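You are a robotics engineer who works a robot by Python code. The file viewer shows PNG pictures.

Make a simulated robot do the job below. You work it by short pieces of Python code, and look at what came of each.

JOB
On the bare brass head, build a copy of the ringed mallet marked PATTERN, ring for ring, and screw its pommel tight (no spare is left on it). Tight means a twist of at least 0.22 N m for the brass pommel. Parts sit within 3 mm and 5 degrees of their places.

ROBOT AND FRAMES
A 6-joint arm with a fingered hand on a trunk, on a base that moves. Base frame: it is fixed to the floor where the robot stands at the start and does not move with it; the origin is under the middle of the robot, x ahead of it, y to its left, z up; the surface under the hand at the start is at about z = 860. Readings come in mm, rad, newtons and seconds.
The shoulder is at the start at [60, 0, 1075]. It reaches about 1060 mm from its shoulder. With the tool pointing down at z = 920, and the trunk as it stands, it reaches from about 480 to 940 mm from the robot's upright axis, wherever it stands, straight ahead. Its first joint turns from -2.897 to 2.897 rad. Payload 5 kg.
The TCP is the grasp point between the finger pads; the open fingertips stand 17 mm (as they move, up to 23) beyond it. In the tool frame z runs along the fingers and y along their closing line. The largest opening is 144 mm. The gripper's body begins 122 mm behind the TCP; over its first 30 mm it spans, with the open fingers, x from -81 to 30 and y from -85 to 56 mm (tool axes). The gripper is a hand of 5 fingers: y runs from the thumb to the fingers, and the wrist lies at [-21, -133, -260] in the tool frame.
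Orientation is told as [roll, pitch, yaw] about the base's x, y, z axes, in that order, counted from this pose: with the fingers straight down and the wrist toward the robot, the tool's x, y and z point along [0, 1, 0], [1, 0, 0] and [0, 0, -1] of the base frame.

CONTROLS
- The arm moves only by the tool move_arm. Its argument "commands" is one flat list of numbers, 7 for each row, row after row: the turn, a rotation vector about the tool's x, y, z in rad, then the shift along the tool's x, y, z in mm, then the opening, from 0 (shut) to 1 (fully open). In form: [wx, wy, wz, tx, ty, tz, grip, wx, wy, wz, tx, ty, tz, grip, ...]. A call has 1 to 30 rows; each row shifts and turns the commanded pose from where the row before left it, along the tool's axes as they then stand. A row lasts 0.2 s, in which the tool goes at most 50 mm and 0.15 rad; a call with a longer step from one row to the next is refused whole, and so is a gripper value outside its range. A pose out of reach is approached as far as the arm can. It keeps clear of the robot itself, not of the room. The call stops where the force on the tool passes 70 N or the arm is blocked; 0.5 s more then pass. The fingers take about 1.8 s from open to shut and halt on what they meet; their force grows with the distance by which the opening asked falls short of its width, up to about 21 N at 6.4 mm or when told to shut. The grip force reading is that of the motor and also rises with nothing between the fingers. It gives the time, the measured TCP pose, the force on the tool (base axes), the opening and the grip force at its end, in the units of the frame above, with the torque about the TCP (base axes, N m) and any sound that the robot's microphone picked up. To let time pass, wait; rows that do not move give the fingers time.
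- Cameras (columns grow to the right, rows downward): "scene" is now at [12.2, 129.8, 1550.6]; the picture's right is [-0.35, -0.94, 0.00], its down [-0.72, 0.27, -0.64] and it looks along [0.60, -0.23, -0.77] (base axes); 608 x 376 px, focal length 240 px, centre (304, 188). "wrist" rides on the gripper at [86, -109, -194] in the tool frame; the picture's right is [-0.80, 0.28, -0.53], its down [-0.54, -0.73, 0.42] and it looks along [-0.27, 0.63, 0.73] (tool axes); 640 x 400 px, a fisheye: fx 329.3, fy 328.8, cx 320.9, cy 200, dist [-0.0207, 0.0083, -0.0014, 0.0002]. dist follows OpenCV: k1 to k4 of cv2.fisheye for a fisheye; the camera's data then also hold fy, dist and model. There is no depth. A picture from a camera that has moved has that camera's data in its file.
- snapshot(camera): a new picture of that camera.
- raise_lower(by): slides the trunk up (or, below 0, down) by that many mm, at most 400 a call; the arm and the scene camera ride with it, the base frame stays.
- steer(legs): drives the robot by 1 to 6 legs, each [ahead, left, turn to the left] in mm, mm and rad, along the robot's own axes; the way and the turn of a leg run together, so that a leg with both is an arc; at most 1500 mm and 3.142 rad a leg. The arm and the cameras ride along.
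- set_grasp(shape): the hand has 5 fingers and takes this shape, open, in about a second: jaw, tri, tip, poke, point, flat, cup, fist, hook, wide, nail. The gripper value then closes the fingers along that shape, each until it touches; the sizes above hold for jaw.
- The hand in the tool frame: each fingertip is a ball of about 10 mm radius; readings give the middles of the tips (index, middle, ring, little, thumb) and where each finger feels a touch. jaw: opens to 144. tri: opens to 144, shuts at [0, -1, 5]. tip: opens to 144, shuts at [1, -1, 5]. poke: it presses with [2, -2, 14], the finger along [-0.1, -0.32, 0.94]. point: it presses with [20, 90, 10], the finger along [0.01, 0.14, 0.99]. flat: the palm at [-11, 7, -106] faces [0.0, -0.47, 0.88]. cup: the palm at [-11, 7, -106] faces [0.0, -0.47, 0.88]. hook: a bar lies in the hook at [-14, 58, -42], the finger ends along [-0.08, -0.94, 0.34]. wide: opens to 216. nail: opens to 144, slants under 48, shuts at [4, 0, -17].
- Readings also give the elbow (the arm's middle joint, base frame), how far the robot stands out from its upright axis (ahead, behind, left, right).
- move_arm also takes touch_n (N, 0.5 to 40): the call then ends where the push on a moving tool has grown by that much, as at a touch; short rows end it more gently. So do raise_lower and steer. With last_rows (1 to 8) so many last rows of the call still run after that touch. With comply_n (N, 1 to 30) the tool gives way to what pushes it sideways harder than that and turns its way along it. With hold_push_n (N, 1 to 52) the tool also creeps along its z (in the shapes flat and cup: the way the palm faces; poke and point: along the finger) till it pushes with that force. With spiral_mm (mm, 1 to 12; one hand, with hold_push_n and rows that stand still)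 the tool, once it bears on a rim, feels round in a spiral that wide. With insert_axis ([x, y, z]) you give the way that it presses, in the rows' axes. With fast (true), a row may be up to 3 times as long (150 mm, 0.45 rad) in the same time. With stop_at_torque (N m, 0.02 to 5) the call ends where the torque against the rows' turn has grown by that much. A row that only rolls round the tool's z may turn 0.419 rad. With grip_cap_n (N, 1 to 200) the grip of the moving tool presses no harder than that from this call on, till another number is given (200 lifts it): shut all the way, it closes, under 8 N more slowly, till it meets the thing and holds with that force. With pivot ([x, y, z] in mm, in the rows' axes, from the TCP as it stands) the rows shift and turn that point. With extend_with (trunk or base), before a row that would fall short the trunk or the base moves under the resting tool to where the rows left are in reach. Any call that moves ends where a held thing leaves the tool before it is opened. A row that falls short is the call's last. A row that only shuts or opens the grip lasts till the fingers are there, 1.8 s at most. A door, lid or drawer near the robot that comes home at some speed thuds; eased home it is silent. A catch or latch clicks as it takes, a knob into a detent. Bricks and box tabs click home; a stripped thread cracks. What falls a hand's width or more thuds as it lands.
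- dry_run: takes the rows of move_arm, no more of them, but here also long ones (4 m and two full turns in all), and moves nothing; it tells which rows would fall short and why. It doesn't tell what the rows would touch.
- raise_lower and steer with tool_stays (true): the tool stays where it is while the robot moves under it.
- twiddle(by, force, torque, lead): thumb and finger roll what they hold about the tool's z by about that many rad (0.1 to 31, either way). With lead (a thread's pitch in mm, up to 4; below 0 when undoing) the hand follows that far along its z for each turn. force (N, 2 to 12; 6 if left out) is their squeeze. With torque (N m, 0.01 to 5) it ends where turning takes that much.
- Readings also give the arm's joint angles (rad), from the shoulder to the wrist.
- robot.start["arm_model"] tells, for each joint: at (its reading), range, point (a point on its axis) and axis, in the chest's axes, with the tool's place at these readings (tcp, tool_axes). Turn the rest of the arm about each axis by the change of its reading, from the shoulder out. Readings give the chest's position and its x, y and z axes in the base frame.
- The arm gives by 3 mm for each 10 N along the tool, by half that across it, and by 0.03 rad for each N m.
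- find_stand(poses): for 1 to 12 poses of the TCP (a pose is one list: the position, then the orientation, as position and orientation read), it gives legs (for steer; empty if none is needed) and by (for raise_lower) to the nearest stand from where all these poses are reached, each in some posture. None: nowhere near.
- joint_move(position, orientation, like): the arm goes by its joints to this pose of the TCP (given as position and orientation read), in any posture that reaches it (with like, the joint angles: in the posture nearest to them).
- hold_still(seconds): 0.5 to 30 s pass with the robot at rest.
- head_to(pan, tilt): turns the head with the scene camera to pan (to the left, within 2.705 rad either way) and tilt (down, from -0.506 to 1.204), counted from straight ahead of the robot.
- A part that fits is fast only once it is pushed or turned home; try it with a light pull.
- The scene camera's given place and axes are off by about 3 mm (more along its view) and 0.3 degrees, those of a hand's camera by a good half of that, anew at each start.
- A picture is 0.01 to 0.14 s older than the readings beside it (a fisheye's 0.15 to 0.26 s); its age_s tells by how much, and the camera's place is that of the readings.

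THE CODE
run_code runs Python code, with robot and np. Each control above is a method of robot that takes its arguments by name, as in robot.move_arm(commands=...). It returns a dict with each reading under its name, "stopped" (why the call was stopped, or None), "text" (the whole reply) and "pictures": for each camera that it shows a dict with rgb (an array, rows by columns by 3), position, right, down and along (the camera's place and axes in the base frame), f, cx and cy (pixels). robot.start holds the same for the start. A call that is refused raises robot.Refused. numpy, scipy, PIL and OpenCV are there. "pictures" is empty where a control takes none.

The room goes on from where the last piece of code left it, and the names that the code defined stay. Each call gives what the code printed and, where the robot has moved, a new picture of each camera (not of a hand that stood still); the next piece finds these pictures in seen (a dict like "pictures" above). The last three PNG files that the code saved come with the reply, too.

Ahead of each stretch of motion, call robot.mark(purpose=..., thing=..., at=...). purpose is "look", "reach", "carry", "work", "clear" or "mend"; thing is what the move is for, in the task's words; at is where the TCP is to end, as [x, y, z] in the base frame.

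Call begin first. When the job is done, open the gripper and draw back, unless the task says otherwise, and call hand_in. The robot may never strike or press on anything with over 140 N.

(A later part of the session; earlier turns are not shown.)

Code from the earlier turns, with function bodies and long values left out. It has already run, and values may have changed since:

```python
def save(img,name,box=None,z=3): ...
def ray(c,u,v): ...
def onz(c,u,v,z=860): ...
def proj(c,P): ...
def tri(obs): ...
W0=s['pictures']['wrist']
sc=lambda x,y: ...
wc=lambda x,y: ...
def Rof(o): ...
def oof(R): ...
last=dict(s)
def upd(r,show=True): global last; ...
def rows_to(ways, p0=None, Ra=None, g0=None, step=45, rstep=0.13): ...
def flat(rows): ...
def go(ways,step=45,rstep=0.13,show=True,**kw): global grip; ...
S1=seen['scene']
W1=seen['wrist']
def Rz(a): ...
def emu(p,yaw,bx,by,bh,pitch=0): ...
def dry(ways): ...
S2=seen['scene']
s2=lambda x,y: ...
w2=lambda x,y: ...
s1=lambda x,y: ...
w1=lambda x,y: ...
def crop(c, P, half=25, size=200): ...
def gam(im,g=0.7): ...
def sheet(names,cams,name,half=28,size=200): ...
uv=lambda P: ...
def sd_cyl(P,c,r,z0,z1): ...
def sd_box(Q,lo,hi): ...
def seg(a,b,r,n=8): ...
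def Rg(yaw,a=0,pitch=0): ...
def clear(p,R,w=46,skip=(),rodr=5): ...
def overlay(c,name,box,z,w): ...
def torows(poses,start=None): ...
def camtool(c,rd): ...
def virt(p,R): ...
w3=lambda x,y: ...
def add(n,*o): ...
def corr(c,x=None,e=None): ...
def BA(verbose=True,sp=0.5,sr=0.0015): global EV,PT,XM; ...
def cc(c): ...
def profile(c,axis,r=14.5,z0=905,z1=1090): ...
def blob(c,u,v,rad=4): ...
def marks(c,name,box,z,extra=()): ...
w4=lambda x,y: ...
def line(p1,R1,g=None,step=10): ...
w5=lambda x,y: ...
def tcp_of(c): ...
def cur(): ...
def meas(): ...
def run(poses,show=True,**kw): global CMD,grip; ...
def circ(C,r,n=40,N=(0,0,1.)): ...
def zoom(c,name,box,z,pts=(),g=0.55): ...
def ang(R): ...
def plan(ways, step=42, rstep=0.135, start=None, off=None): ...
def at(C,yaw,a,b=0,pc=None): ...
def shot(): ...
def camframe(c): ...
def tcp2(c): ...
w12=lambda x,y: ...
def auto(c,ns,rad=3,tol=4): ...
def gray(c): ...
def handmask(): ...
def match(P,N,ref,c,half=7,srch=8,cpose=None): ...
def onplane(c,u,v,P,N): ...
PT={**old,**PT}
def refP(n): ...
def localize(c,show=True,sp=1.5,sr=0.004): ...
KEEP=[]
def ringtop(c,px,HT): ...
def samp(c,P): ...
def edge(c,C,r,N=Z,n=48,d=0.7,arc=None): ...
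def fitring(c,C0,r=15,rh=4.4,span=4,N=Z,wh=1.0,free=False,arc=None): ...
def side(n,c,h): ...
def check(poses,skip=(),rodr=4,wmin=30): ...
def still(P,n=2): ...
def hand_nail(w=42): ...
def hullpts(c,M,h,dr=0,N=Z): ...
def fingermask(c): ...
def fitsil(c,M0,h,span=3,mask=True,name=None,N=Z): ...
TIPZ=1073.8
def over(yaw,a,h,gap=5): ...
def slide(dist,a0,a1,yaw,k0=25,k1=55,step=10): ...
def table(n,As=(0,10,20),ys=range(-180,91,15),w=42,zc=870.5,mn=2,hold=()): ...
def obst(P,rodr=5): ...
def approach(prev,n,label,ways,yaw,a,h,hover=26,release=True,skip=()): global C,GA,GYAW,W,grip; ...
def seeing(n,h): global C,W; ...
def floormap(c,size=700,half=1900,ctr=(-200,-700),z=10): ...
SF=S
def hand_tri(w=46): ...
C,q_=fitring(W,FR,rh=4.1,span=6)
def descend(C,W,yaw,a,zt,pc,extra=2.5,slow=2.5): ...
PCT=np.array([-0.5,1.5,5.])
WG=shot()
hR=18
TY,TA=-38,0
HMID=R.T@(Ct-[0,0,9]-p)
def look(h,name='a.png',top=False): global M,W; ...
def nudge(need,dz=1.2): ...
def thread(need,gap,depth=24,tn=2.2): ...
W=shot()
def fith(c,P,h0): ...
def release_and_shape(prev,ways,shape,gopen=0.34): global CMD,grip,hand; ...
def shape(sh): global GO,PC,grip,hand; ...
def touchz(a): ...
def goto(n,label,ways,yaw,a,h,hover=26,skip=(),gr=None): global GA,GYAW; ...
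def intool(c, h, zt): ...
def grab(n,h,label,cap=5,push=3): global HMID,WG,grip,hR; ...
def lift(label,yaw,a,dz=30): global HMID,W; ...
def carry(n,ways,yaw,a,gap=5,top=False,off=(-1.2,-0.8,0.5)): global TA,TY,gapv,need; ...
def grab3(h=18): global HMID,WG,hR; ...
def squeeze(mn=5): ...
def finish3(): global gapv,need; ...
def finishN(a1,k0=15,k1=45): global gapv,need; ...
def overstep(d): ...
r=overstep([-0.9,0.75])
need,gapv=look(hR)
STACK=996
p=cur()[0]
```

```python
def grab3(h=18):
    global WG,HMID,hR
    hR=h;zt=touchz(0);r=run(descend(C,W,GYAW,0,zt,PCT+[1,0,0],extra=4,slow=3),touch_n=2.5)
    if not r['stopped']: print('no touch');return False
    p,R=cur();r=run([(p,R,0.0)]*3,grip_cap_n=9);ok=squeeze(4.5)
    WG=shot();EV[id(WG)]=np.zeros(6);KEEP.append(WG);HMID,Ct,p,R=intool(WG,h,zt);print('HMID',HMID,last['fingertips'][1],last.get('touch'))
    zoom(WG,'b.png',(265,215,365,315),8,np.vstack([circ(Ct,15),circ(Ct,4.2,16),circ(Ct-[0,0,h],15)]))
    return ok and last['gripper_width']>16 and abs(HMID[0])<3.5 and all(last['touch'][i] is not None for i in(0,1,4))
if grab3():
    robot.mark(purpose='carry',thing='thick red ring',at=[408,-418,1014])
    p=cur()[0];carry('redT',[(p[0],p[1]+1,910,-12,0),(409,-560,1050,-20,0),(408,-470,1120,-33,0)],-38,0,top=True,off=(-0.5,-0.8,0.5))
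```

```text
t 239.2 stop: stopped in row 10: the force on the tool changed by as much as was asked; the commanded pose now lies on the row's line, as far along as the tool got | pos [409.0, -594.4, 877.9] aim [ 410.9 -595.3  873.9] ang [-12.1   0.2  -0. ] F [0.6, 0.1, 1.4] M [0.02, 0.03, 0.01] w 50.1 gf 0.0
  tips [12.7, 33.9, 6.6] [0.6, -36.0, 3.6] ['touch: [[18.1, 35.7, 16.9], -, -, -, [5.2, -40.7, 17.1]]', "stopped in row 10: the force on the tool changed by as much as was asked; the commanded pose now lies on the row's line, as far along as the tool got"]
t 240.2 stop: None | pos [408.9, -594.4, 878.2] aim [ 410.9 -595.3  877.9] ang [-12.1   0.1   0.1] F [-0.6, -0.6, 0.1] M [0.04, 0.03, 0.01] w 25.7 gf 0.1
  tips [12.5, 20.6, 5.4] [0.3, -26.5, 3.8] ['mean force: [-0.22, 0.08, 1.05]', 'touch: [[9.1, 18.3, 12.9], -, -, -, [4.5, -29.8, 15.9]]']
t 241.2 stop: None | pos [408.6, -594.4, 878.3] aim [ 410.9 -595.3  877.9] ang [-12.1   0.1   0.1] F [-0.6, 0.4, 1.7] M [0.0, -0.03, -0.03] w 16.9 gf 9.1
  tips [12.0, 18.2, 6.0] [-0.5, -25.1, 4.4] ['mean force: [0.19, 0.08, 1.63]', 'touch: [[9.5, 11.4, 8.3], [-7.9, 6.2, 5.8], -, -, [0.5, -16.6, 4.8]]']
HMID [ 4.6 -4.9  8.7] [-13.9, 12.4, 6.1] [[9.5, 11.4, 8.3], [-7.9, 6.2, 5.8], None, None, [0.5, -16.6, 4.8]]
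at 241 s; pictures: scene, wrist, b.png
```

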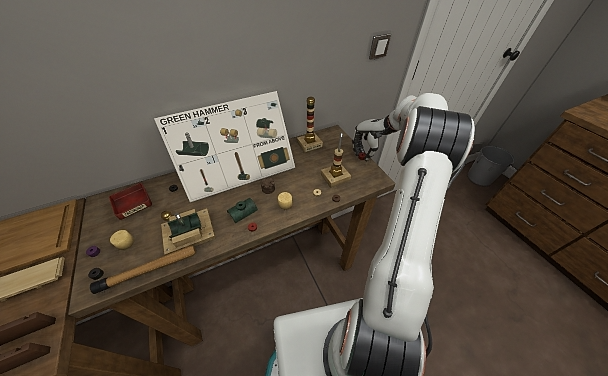

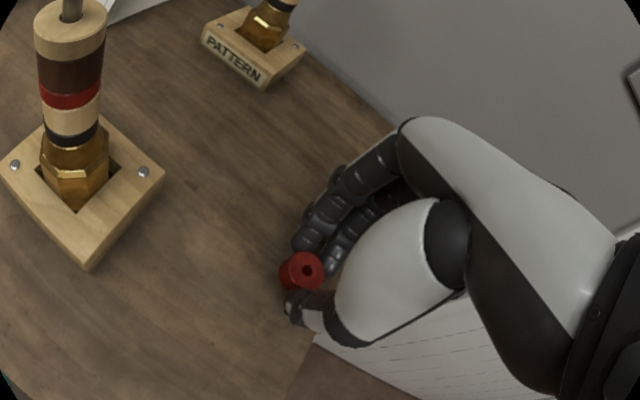

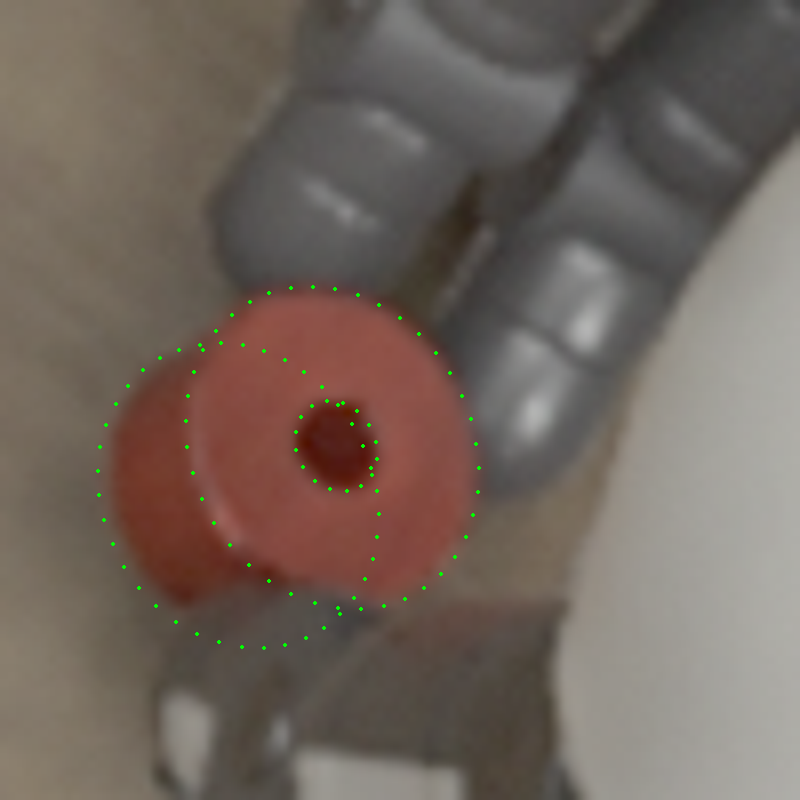

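```python
robot.mark(purpose='mend',thing='thick red ring',at=[406,-588,877])
p,R=cur();run([(p,R,0.27)],show=False)
W=shot();EV[id(W)]=np.zeros(6);KEEP.append(W);m,Ct,pp,RR=intool(W,18,touchz(0));print(m)
d=R@np.array([m[0]+0.5,m[1]-0.5,0])
run([(p+d*0.9+[0,0,0.8],R,0.27),(p+d*0.9+[0,0,0.3],R,0.27),(p+d*0.9+[0,0,0.3],R,0.27)],show=False)
W=shot();EV[id(W)]=np.zeros(6);KEEP.append(W);m,Ct,pp,RR=intool(W,18,touchz(0));print(m)
p,R=cur();r=run([(p,R,0.0)]*3,grip_cap_n=9);squeeze(4.5)
WG=shot();EV[id(WG)]=np.zeros(6);KEEP.append(WG);HMID,Ct,p,R=intool(WG,18,touchz(0)+0.3);print('HMID',HMID,last['fingertips'][1])
zoom(WG,'b.png',(265,215,365,315),8,np.vstack([circ(Ct,15),circ(Ct,4.2,16),circ(Ct-[0,0,18],15)]))
```

```text
[ 5.3 -3.2  8.7]
[ 0.  -0.1  8.7]
t 244.8 stop: None | pos [407.1, -588.3, 877.6] aim [ 408.8 -589.5  878.2] ang [-12.1   0.1  -0. ] F [-1.0, 0.7, 0.7] M [0.0, -0.03, -0.06] w 19.5 gf 6.6
  tips [13.3, 18.5, 5.6] [-0.2, -24.2, 4.1] ['mean force: [0.07, 0.11, 1.12]', 'touch: [[8.4, 14.7, 9.6], [-7.6, 11.0, 6.5], -, -, [1.9, -14.7, 4.6]]']
HMID [ 0.3 -2.1  9. ] [-12.2, 18.4, 6.0]
at 245 s; pictures: scene, wrist, b.png
```

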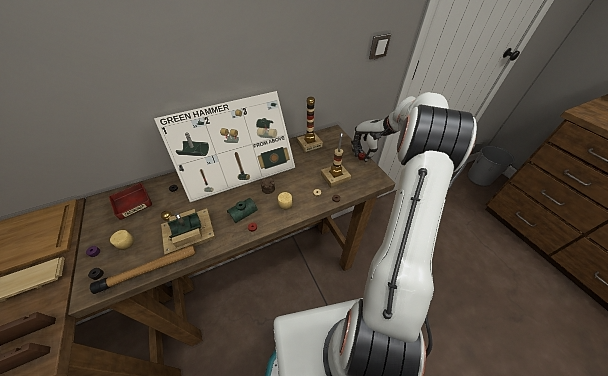

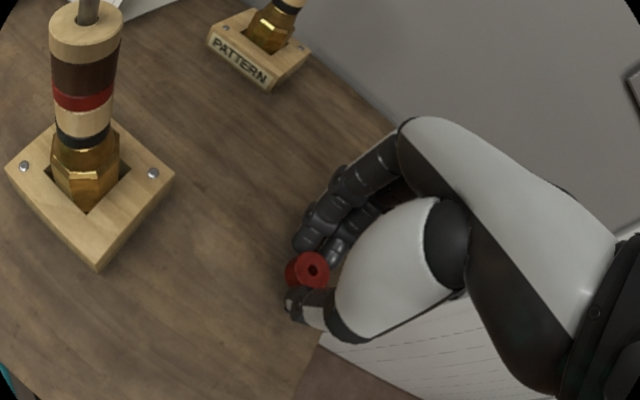

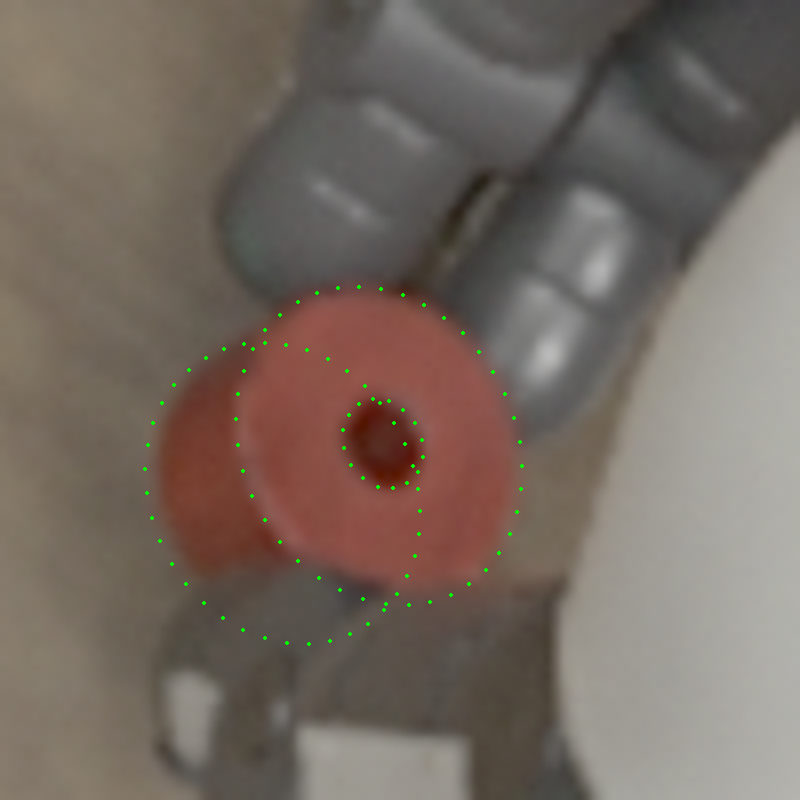

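```python
robot.mark(purpose='carry',thing='thick red ring',at=[408,-418,1014]);hR=18
p=cur()[0];carry('redT',[(p[0],p[1]+1,910,-12,0),(409,-560,1050,-20,0),(408,-470,1120,-33,0)],-38,0,top=True,off=(-0.5,-0.8,0.5))
```

```text
11 rows 86rod 96rod 112rod 117rod 107rod 94rod 70rod 47rod 28rod 18rod 14rod | every row is in reach
t 247.6 stop: None | pos [407.5, -419.9, 1099.7] aim [ 409.1 -420.  1097.3] ang [-37.8  -0.3   0.2] F [-0.5, 0.2, 0.1] M [-0.02, 0.04, 0.01] w 18.8 gf 8.9
  tips [13.3, 18.5, 5.6] [0.0, -22.8, 3.1] ['mean force: [0.59, 0.36, -0.46]', 'touch: [[9.4, 12.8, 5.5], [-7.4, 10.9, 4.7], -, -, [3.2, -14.0, 3.1]]']
sil [ 410.5 -418.3 1089.7] -0.61 1.53 | top [ 410.  -417.6 1089.7] 3.3 | tcp [ 410.3 -418.9 1098.7] ang [-37.74, -0.28, 0.36]
need [-1.93, -0.09] gap 6.9 in hand [ 1.  -0.9  9. ]
sil [ 408.9 -418.1 1086.7] -0.54 1.45 | top [ 408.4 -417.4 1086.7] 3.3 | tcp [ 408.7 -418.8 1095.6] ang [-37.67, -0.21, 0.41]
need [-0.33, -0.25] gap 3.9 in hand [ 0.9 -1.   9. ]
at 248 s; pictures: scene, wrist, a.png
```

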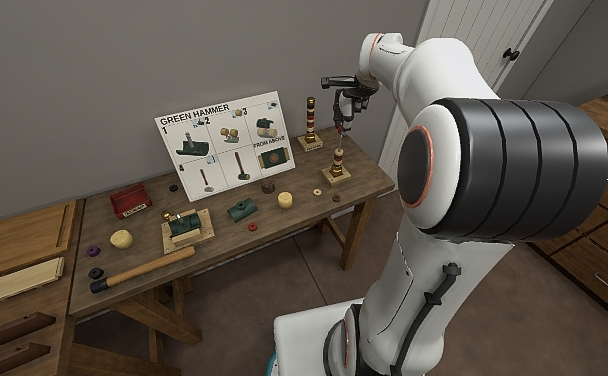

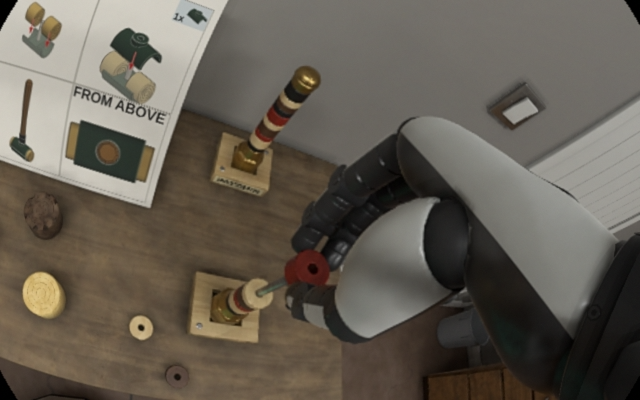

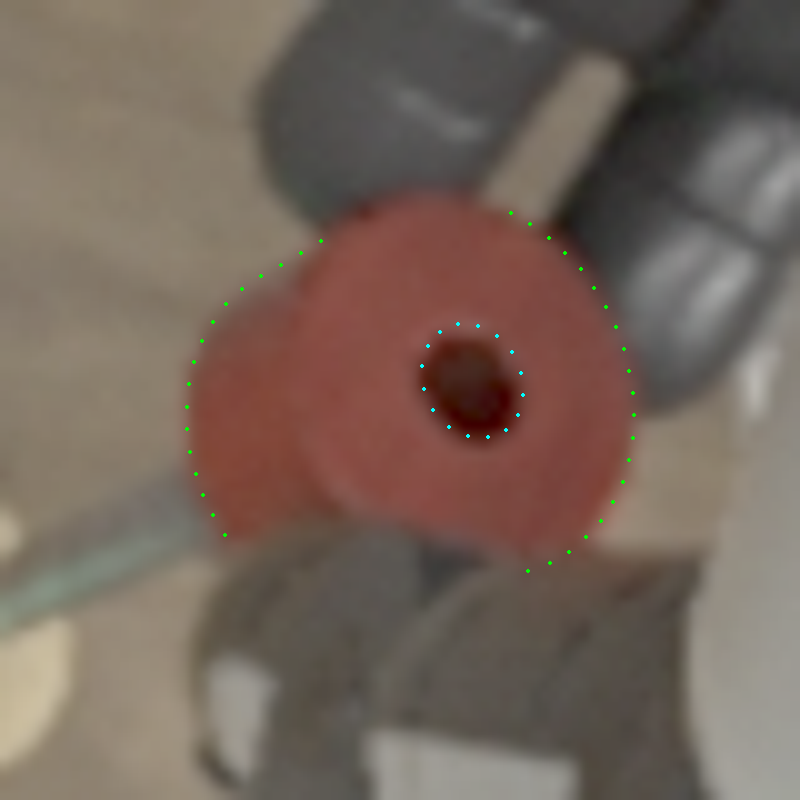

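```python
r=thread([0.1,0.0],gapv);need,gapv=look(hR,top=True)
if not r['stopped'] and r['gripper_force']>2 and gapv<-17: finish3()
```

```text
t 249.8 stop: stopped in row 5: the force on the tool changed by as much as was asked; the commanded pose now lies on the row's line, as far along as the tool got | pos [406.6, -419.6, 1091.9] aim [ 407.5 -420.1 1068.2] ang [-37.8  -0.3   0.2] F [1.7, 0.2, -0.4] M [0.0, -0.02, 0.02] w 18.3 gf 8.9
  tips [13.3, 18.5, 5.6] [0.0, -22.8, 3.1] ['touch: [[9.3, 13.6, 5.4], [-8.7, 11.2, 5.9], -, -, [1.2, -14.4, 3.8]]', "stopped in row 5: the force on the tool changed by as much as was asked; the commanded pose now lies on the row's line, as far along as the tool got"]
sil [ 408.8 -418.  1082.7] -0.53 1.5 | top [ 408.5 -417.7 1082.7] 3.1 | tcp [ 408.6 -418.7 1091.7] ang [-37.63, -0.2, 0.39]
need [-0.37, 0.03] gap -0.1 in hand [ 0.7 -0.6  9. ]
at 250 s; pictures: scene, wrist, a.png
```

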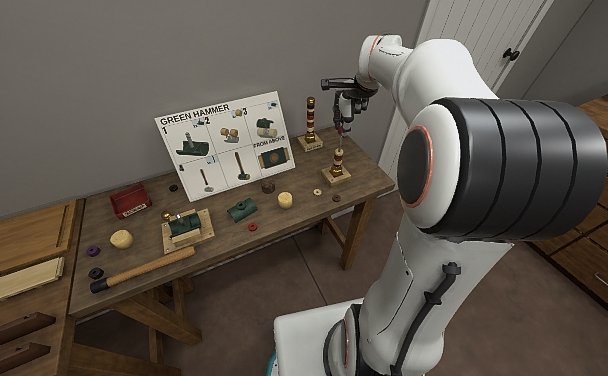

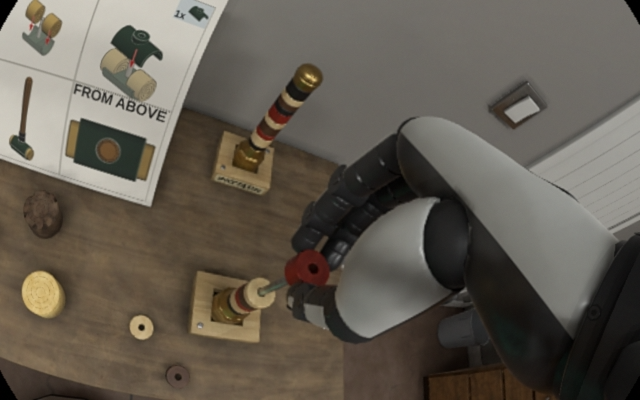

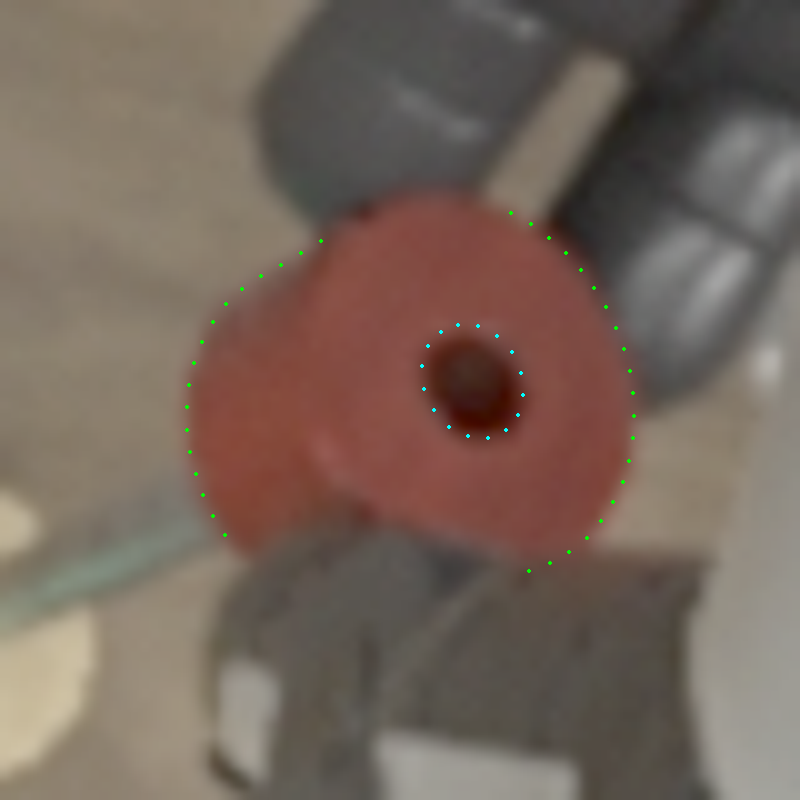

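```python
r=thread([0.25,0.0],0.6,tn=3.2);need,gapv=look(hR,top=True)
if not r['stopped'] and r['gripper_force']>2 and gapv<-17: finish3()
```

```text
t 253.1 stop: stopped in row 14: the force on the tool changed by as much as was asked; the commanded pose now lies on the row's line, as far along as the tool got | pos [405.5, -419.3, 1081.5] aim [ 407.7 -420.1 1067.3] ang [-37.8  -0.3   0.2] F [0.4, -0.1, 1.1] M [-0.03, 0.0, 0.02] w 19.2 gf 8.8
  tips [12.2, 19.2, 5.5] [0.0, -22.8, 3.1] ['touch: [[8.7, 11.3, 5.8], [-8.3, 10.8, 4.4], -, -, [2.9, -15.1, 3.5]]', "stopped in row 14: the force on the tool changed by as much as was asked; the commanded pose now lies on the row's line, as far along as the tool got"]
sil [ 407.7 -418.4 1070.8] -0.55 1.47 | top [ 407.5 -417.7 1070.8] 3.0 | tcp [ 407.9 -419.2 1079.8] ang [-37.65, -0.24, 0.44]
need [0.65, 0.03] gap -12.0 in hand [ 0.9 -1.2  9. ]
at 253 s; pictures: scene, wrist, a.png
```

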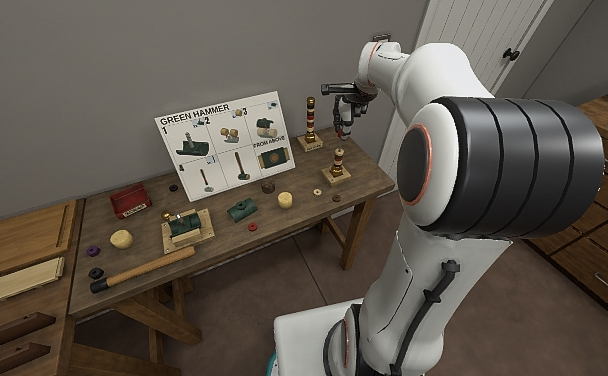

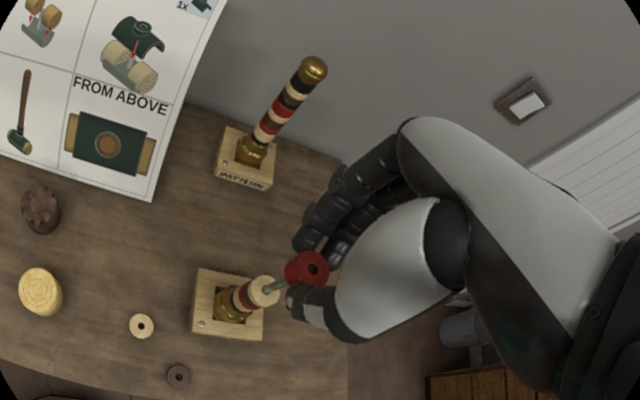

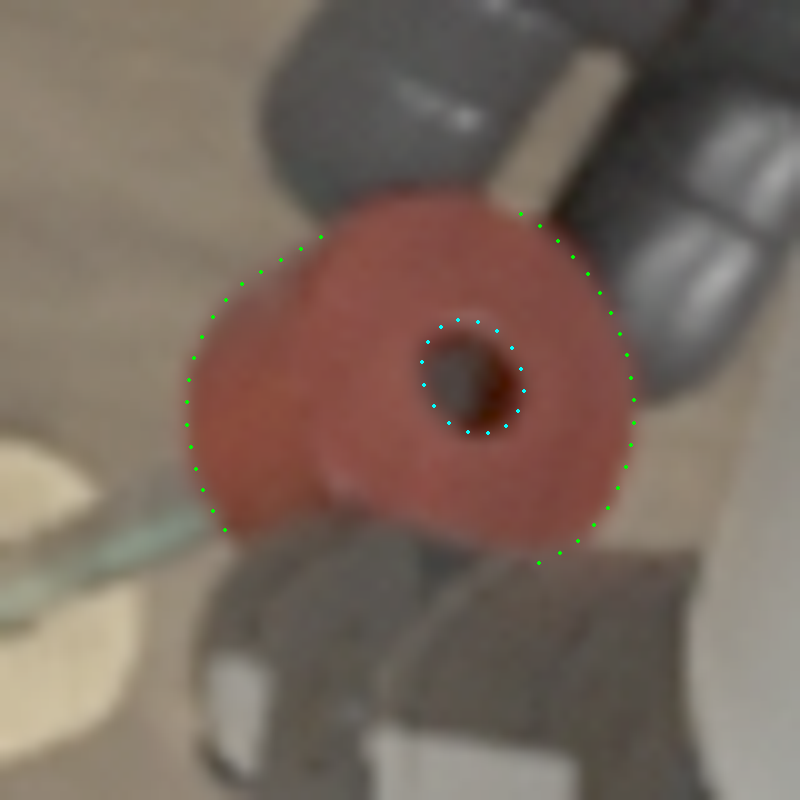

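```python
r=overstep([1.1,0.3]);need,gapv=look(hR,top=True)
if not r['stopped'] and r['gripper_force']>2 and gapv<-17: finish3()
```

```text
t 255.0 stop: None | pos [408.6, -418.4, 1071.6] aim [ 408.8 -419.8 1073.5] ang [-37.8  -0.3   0.2] F [-0.5, -0.6, 0.2] M [-0.01, 0.03, 0.01] w 19.2 gf 9.2
  tips [12.2, 19.2, 5.5] [0.0, -22.8, 3.1] ['touch: [[9.7, 12.9, 6.8], [-7.3, 10.8, 4.9], -, -, [1.9, -14.9, 3.7]]']
sil [ 409.3 -417.4 1062.3] -0.42 1.47 | top [ 408.9 -417.2 1062.3] 2.6 | tcp [ 409.7 -418.1 1071.3] ang [-37.62, -0.22, 0.42]
need [-0.75, -0.54] gap -20.5 in hand [ 0.3 -1.2  9. ]
dist 58.82944190247463
t 258.1 stop: stopped in row 6: the force on the tool changed by as much as was asked; the commanded pose now lies on the row's line, as far along as the tool got | pos [407.2, -417.9, 1015.5] aim [ 408.8 -419.8 1014.7] ang [-37.8  -0.3   0.2] F [-0.5, 0.6, 1.6] M [-0.04, -0.01, -0.02] w 16.5 gf 9.2
  tips [11.7, 15.8, 4.8] [-0.7, -20.5, 4.4] ['touch: [[7.6, 13.3, 4.8], [-5.4, 12.2, 14.7], -, -, [1.6, -14.0, 3.5]]', "stopped in row 6: the force on the tool changed by as much as was asked; the commanded pose now lies on the row's line, as far along as the tool got"]
sil [ 409.6 -418.4 1004.5] -0.32 1.41 | top [ 410.5 -418.2 1004.5] 2.0 | tcp [ 409.6 -418.5 1013.5] ang [-37.64, -0.22, 0.48]
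need [-2.37, 0.46] gap -78.3 in hand [0.8 0.5 9. ]
bottom 995.5238544715609
at 258 s; pictures: scene, wrist, a.png
```

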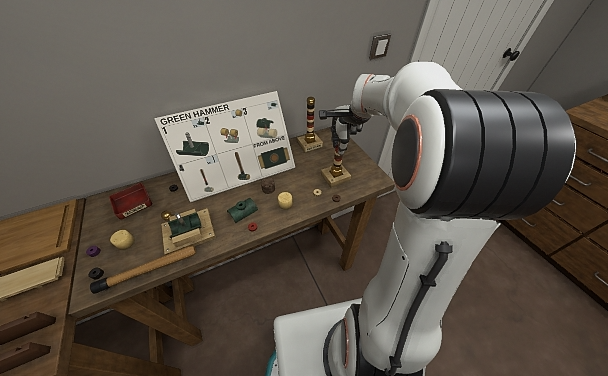

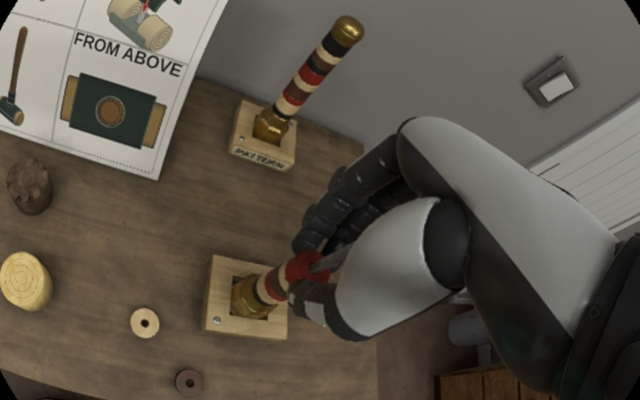

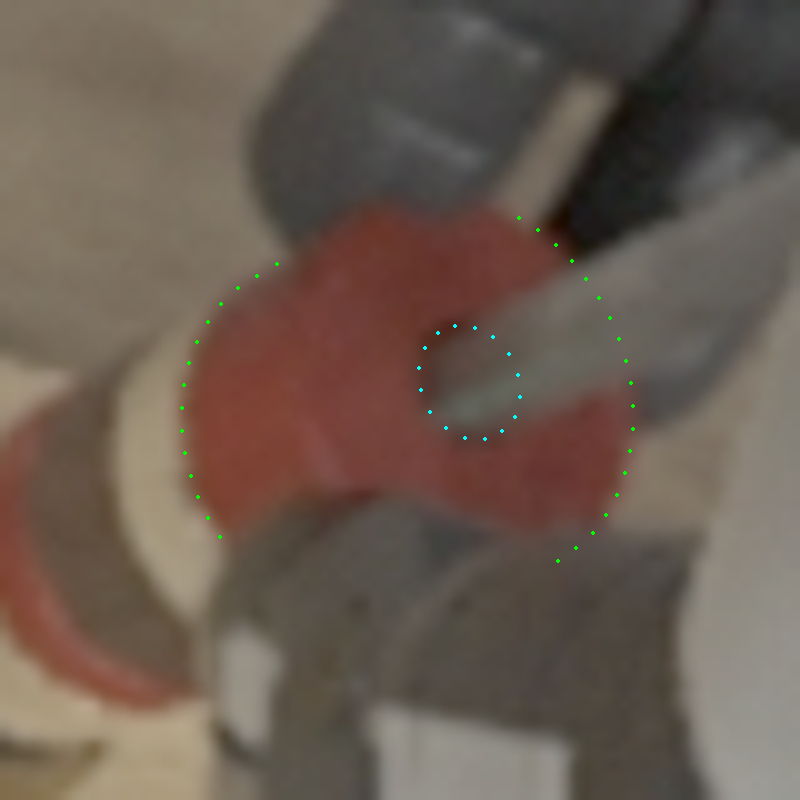

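```python
STACK=1013.5
S=robot.snapshot(camera='scene')['pictures']['scene']
def dk(c,P,rad=4):
    q=proj(c,P)[0];g=c['rgb'].astype(float).sum(2);u,v=q
    for _ in range(4):
        y,x=np.mgrid[int(v)-rad-3:int(v)+rad+5,int(u)-rad-3:int(u)+rad+5];d=np.hypot(x-u,y-v);G=g[y,x];bg=np.percentile(G[(d>rad+1)&(d<rad+3)],35)
        w=np.clip((bg-G)/bg-0.2,0,0.2)*(d<rad+2);u=(w*x).sum()/w.sum();v=(w*y).sum()/w.sum()
    return onz(c,u,v,P[2])
for c in (S1,S2,SF,S): print(uv(dk(c,np.array([802,76,863.]))),uv(onz(c,*blob(c,*proj(c,PT['redB'])[0],rad=2)[1:],868)-PT['redB']))
print('W1',uv(onz(cc(W1),121,89,868)),'board BL',uv(onz(cc(W1),111,136,860)),uv(onz(cc(W0),339.5,251.5,860)))
print('tray',[uv(onz(cc(W1),*p,z)) for p,z in [((100,43),892),((75,75),892),((72,88),859),((62,34),892),((33,62),892)]])
save(gam(W1['rgb']),'a.png',(0,10,170,180),6);save(gam(S['rgb']),'b.png',(95,150,235,270),8)
```

```text
[732.2 323.1 863. ] [ 0.3  2.5 -0.9]
[735.  322.7 863. ] [ 2.5  1.4 -0.9]
[734.9 322.7 863. ] [ 2.5  1.2 -0.9]
[733.1 323.3 863. ] [ 2.7  2.  -0.9]
W1 [728.3 314.7 868. ] board BL [636.1 268.4 860. ] [637.4 271.1 860. ]
tray [array([782.5, 419.3, 892. ]), array([684.8, 397.6, 892. ]), array([680.5, 402.4, 859. ]), array([755.2, 507.9, 892. ]), array([662., 496., 892.])]
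at 258 s; pictures: a.png, b.png
```

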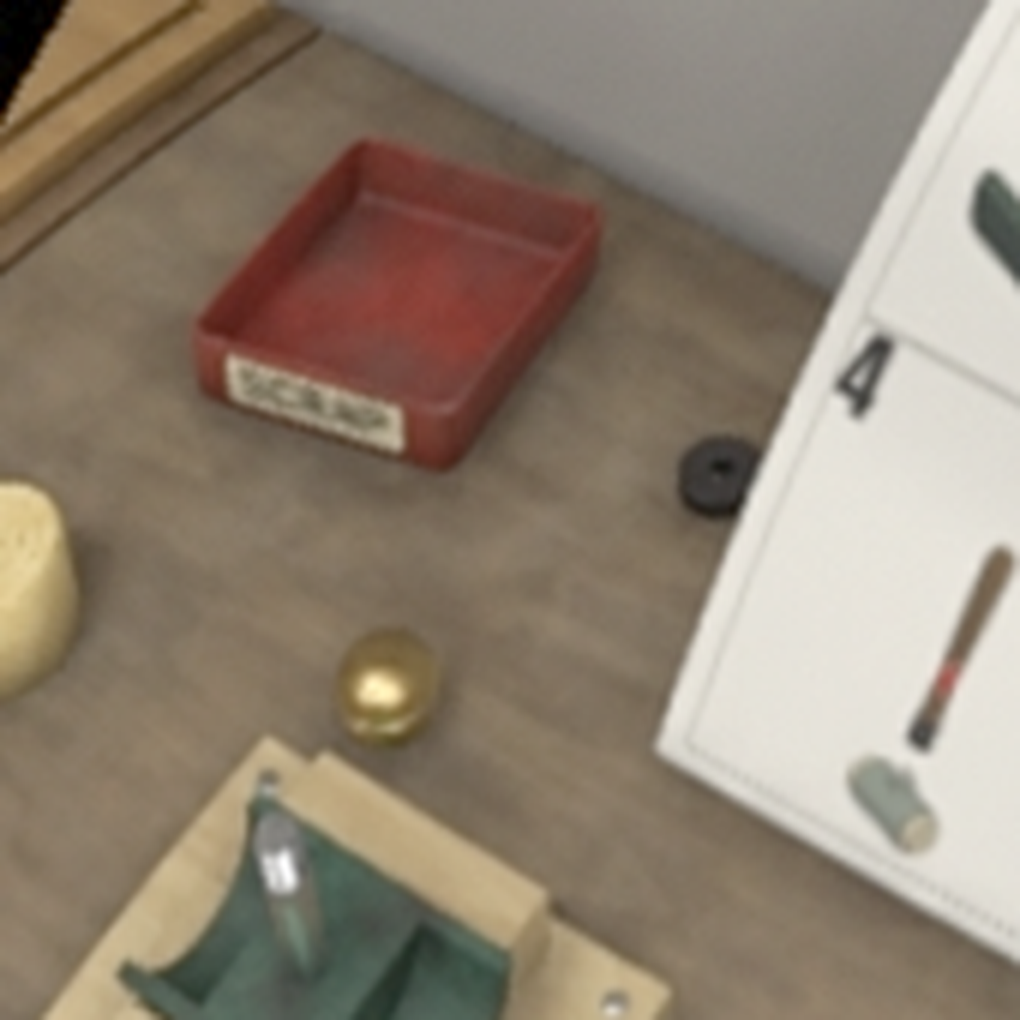

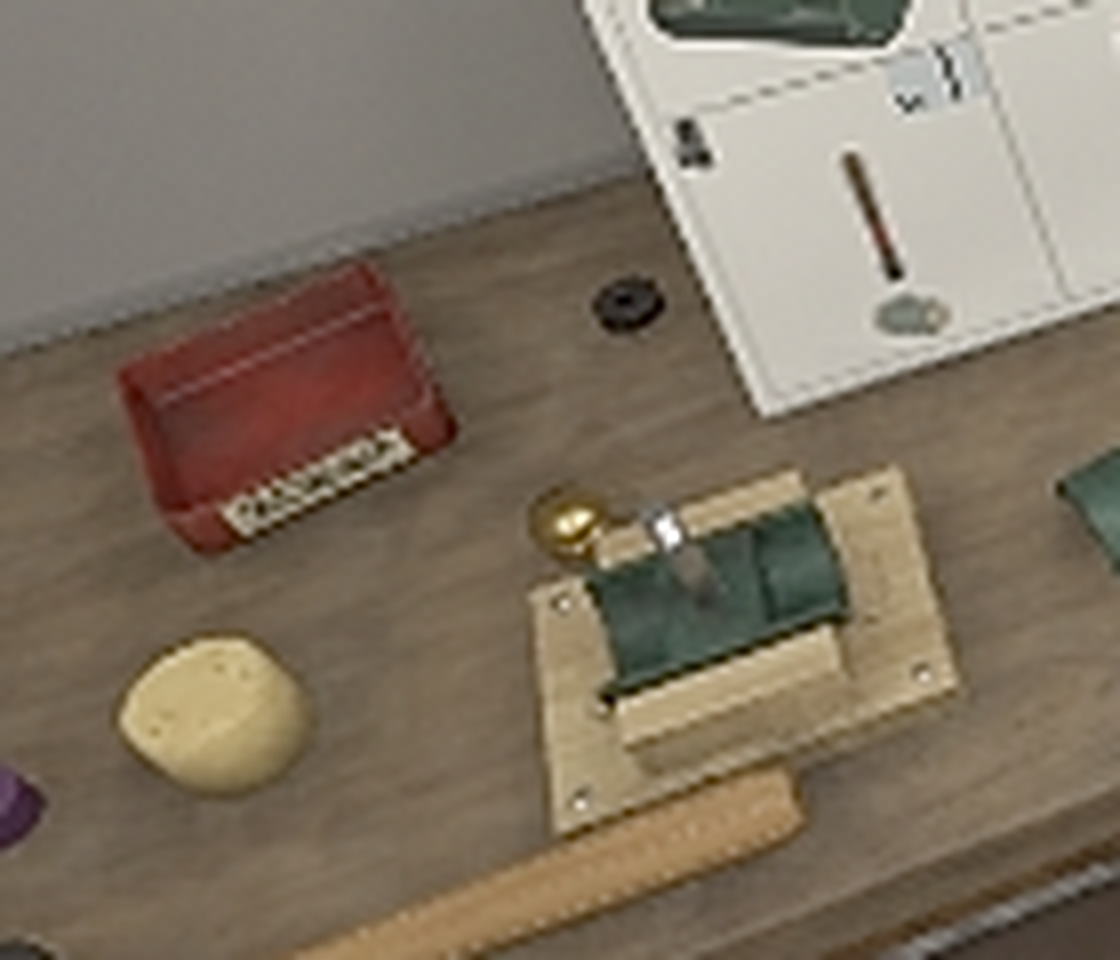

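```python
import inspect
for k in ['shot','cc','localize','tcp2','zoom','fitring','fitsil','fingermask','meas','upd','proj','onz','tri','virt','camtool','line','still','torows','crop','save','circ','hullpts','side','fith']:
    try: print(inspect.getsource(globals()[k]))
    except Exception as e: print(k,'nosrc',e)
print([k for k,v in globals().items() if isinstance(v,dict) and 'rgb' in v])
s=robot.snapshot(camera='scene')['pictures']['scene']; save(s['rgb'],'s.png',z=2)
```

```text
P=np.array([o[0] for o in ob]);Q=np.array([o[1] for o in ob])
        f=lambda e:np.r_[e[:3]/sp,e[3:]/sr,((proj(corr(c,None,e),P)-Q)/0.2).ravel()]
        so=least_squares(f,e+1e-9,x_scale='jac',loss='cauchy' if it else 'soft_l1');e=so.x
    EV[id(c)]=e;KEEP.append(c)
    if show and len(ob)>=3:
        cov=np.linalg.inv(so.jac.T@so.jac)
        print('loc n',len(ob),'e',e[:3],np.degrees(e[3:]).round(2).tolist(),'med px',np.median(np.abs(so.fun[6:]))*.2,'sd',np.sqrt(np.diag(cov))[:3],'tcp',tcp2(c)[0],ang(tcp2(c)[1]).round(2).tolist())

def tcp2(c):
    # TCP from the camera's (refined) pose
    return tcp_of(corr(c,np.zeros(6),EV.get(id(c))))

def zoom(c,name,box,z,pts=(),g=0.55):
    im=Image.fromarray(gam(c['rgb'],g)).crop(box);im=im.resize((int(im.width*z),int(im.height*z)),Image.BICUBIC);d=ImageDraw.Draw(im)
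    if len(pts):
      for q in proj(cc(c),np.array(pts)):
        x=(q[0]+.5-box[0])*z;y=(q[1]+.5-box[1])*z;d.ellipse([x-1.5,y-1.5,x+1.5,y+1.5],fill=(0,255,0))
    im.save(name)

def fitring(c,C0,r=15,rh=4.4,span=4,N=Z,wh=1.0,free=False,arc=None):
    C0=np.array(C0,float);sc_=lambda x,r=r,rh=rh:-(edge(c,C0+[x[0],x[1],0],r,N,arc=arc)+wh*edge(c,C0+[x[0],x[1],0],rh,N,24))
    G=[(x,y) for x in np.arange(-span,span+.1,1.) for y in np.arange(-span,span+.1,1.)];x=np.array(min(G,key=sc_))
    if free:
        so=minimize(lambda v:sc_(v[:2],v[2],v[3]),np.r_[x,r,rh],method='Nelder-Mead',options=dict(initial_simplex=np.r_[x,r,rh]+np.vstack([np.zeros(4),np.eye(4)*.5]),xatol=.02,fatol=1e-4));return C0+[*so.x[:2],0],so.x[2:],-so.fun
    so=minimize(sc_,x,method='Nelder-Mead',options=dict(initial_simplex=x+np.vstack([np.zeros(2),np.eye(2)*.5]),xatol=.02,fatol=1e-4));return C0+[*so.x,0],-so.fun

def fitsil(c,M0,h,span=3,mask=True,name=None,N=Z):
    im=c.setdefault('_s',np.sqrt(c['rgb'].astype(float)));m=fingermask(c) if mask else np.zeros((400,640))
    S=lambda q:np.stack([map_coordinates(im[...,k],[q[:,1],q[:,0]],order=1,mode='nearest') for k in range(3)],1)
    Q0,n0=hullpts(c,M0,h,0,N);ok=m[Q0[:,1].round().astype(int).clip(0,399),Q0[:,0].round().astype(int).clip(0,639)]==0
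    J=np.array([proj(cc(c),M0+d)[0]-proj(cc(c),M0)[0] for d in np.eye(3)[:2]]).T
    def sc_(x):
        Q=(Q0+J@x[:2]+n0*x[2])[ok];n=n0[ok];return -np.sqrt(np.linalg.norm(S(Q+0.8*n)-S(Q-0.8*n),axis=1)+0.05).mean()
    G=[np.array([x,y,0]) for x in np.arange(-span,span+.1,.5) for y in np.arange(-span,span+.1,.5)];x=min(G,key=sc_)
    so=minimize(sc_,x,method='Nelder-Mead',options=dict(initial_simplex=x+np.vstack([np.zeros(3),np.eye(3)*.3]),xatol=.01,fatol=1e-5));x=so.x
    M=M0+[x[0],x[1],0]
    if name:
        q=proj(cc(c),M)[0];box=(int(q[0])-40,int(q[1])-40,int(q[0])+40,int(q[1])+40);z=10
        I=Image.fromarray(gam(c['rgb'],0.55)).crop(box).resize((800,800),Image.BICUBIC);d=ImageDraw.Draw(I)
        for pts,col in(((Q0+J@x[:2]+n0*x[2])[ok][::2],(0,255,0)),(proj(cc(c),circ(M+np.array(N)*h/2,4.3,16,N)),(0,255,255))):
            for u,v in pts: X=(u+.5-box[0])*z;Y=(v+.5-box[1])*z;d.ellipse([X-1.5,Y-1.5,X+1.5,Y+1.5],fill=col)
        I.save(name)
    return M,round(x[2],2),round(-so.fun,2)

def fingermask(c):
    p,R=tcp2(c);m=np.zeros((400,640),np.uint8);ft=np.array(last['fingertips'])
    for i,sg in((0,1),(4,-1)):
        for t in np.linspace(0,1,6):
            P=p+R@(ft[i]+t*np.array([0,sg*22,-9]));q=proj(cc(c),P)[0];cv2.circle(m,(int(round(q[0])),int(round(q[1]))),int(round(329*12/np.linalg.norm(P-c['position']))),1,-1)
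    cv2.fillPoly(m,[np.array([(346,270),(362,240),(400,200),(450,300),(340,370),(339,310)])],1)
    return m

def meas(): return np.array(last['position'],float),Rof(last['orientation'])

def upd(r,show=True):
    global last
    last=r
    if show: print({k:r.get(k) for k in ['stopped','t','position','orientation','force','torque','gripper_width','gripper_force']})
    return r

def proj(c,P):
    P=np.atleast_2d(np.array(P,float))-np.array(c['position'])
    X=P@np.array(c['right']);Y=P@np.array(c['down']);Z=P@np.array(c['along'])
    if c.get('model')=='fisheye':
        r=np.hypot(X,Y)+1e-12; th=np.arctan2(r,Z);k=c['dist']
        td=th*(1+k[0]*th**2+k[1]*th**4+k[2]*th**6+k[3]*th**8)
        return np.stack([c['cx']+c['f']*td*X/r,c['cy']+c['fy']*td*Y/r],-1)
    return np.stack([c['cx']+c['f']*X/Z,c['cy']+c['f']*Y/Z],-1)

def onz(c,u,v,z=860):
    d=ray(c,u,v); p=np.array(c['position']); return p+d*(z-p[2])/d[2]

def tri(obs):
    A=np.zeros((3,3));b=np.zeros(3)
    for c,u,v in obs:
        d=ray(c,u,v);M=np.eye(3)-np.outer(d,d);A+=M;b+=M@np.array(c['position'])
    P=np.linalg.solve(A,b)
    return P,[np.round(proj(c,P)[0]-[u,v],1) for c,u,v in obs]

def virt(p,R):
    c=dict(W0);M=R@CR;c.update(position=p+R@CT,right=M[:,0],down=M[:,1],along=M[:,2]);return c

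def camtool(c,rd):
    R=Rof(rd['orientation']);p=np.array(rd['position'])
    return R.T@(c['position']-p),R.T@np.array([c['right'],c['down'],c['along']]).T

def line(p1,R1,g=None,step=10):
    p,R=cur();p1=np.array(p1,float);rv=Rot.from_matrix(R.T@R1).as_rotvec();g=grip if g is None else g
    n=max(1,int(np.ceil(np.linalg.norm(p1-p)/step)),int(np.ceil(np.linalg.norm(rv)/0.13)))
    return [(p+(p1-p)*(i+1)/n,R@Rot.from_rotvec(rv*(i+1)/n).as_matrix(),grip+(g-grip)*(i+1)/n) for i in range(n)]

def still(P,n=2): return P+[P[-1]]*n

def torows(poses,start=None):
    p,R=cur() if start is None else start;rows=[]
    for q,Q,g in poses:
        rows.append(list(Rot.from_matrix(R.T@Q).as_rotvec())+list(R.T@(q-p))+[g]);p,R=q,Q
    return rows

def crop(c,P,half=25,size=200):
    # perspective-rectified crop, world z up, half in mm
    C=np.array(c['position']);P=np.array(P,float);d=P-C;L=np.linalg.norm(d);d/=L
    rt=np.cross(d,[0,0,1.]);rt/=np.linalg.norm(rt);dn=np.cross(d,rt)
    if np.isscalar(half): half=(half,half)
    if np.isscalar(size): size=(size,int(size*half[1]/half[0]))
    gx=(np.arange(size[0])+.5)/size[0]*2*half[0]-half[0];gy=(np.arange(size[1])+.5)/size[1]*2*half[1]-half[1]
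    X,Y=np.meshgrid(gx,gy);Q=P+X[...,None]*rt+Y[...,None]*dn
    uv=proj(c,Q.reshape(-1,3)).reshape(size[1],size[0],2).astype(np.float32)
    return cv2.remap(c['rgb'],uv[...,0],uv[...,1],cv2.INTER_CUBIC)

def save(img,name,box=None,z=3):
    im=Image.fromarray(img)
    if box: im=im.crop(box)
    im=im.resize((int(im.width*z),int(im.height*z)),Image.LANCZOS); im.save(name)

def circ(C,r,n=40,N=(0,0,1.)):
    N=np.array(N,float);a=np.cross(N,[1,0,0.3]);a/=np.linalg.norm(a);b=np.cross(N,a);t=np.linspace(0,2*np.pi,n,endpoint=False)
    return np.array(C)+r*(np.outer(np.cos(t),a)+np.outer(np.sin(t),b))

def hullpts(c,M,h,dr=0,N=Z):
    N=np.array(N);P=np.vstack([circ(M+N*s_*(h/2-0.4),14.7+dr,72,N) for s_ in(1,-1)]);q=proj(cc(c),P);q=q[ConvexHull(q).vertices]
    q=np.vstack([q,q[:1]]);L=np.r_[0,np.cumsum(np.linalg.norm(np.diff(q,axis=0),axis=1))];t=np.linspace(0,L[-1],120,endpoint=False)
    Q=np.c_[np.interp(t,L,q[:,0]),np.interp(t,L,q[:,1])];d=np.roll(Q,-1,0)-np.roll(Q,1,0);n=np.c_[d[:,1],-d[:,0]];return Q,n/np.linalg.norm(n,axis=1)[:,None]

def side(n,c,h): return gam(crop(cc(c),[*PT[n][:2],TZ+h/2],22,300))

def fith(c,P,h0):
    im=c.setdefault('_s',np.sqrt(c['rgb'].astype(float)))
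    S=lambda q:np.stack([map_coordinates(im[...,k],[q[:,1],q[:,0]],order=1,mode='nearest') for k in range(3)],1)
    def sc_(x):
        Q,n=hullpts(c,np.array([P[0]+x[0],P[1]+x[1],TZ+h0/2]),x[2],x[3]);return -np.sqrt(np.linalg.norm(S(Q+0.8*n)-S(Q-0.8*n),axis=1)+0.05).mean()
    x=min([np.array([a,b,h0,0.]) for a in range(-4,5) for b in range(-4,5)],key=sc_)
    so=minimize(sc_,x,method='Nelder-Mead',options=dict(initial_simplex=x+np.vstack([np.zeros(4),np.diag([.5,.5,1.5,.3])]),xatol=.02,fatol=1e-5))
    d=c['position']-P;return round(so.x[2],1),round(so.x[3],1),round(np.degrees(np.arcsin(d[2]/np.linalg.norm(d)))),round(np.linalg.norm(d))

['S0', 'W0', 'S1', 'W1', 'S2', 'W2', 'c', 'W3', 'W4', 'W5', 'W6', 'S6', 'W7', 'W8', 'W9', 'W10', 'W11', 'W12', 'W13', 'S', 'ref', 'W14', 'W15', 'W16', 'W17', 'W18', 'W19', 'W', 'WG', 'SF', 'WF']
at 258 s; pictures: s.png
```

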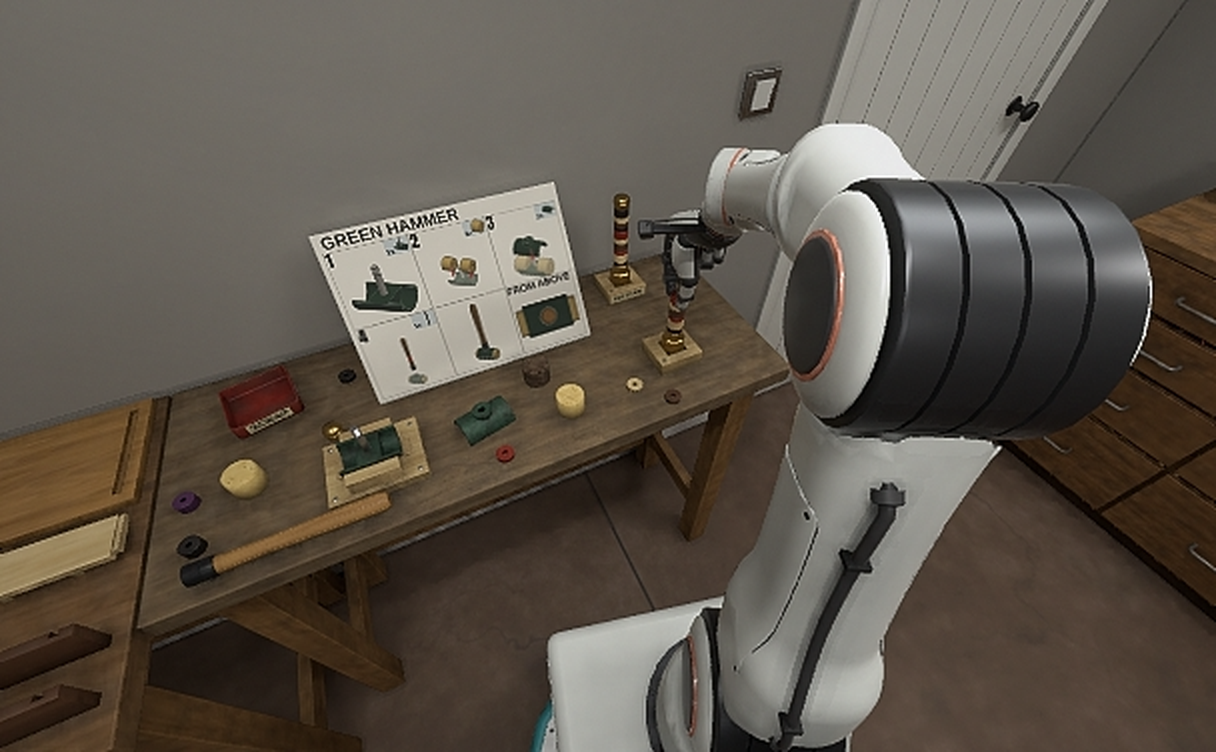

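```python
save(gam(s['rgb'],0.7),'s.png',(90,80,260,270),6)
```

```text
at 258 s; pictures: s.png
```

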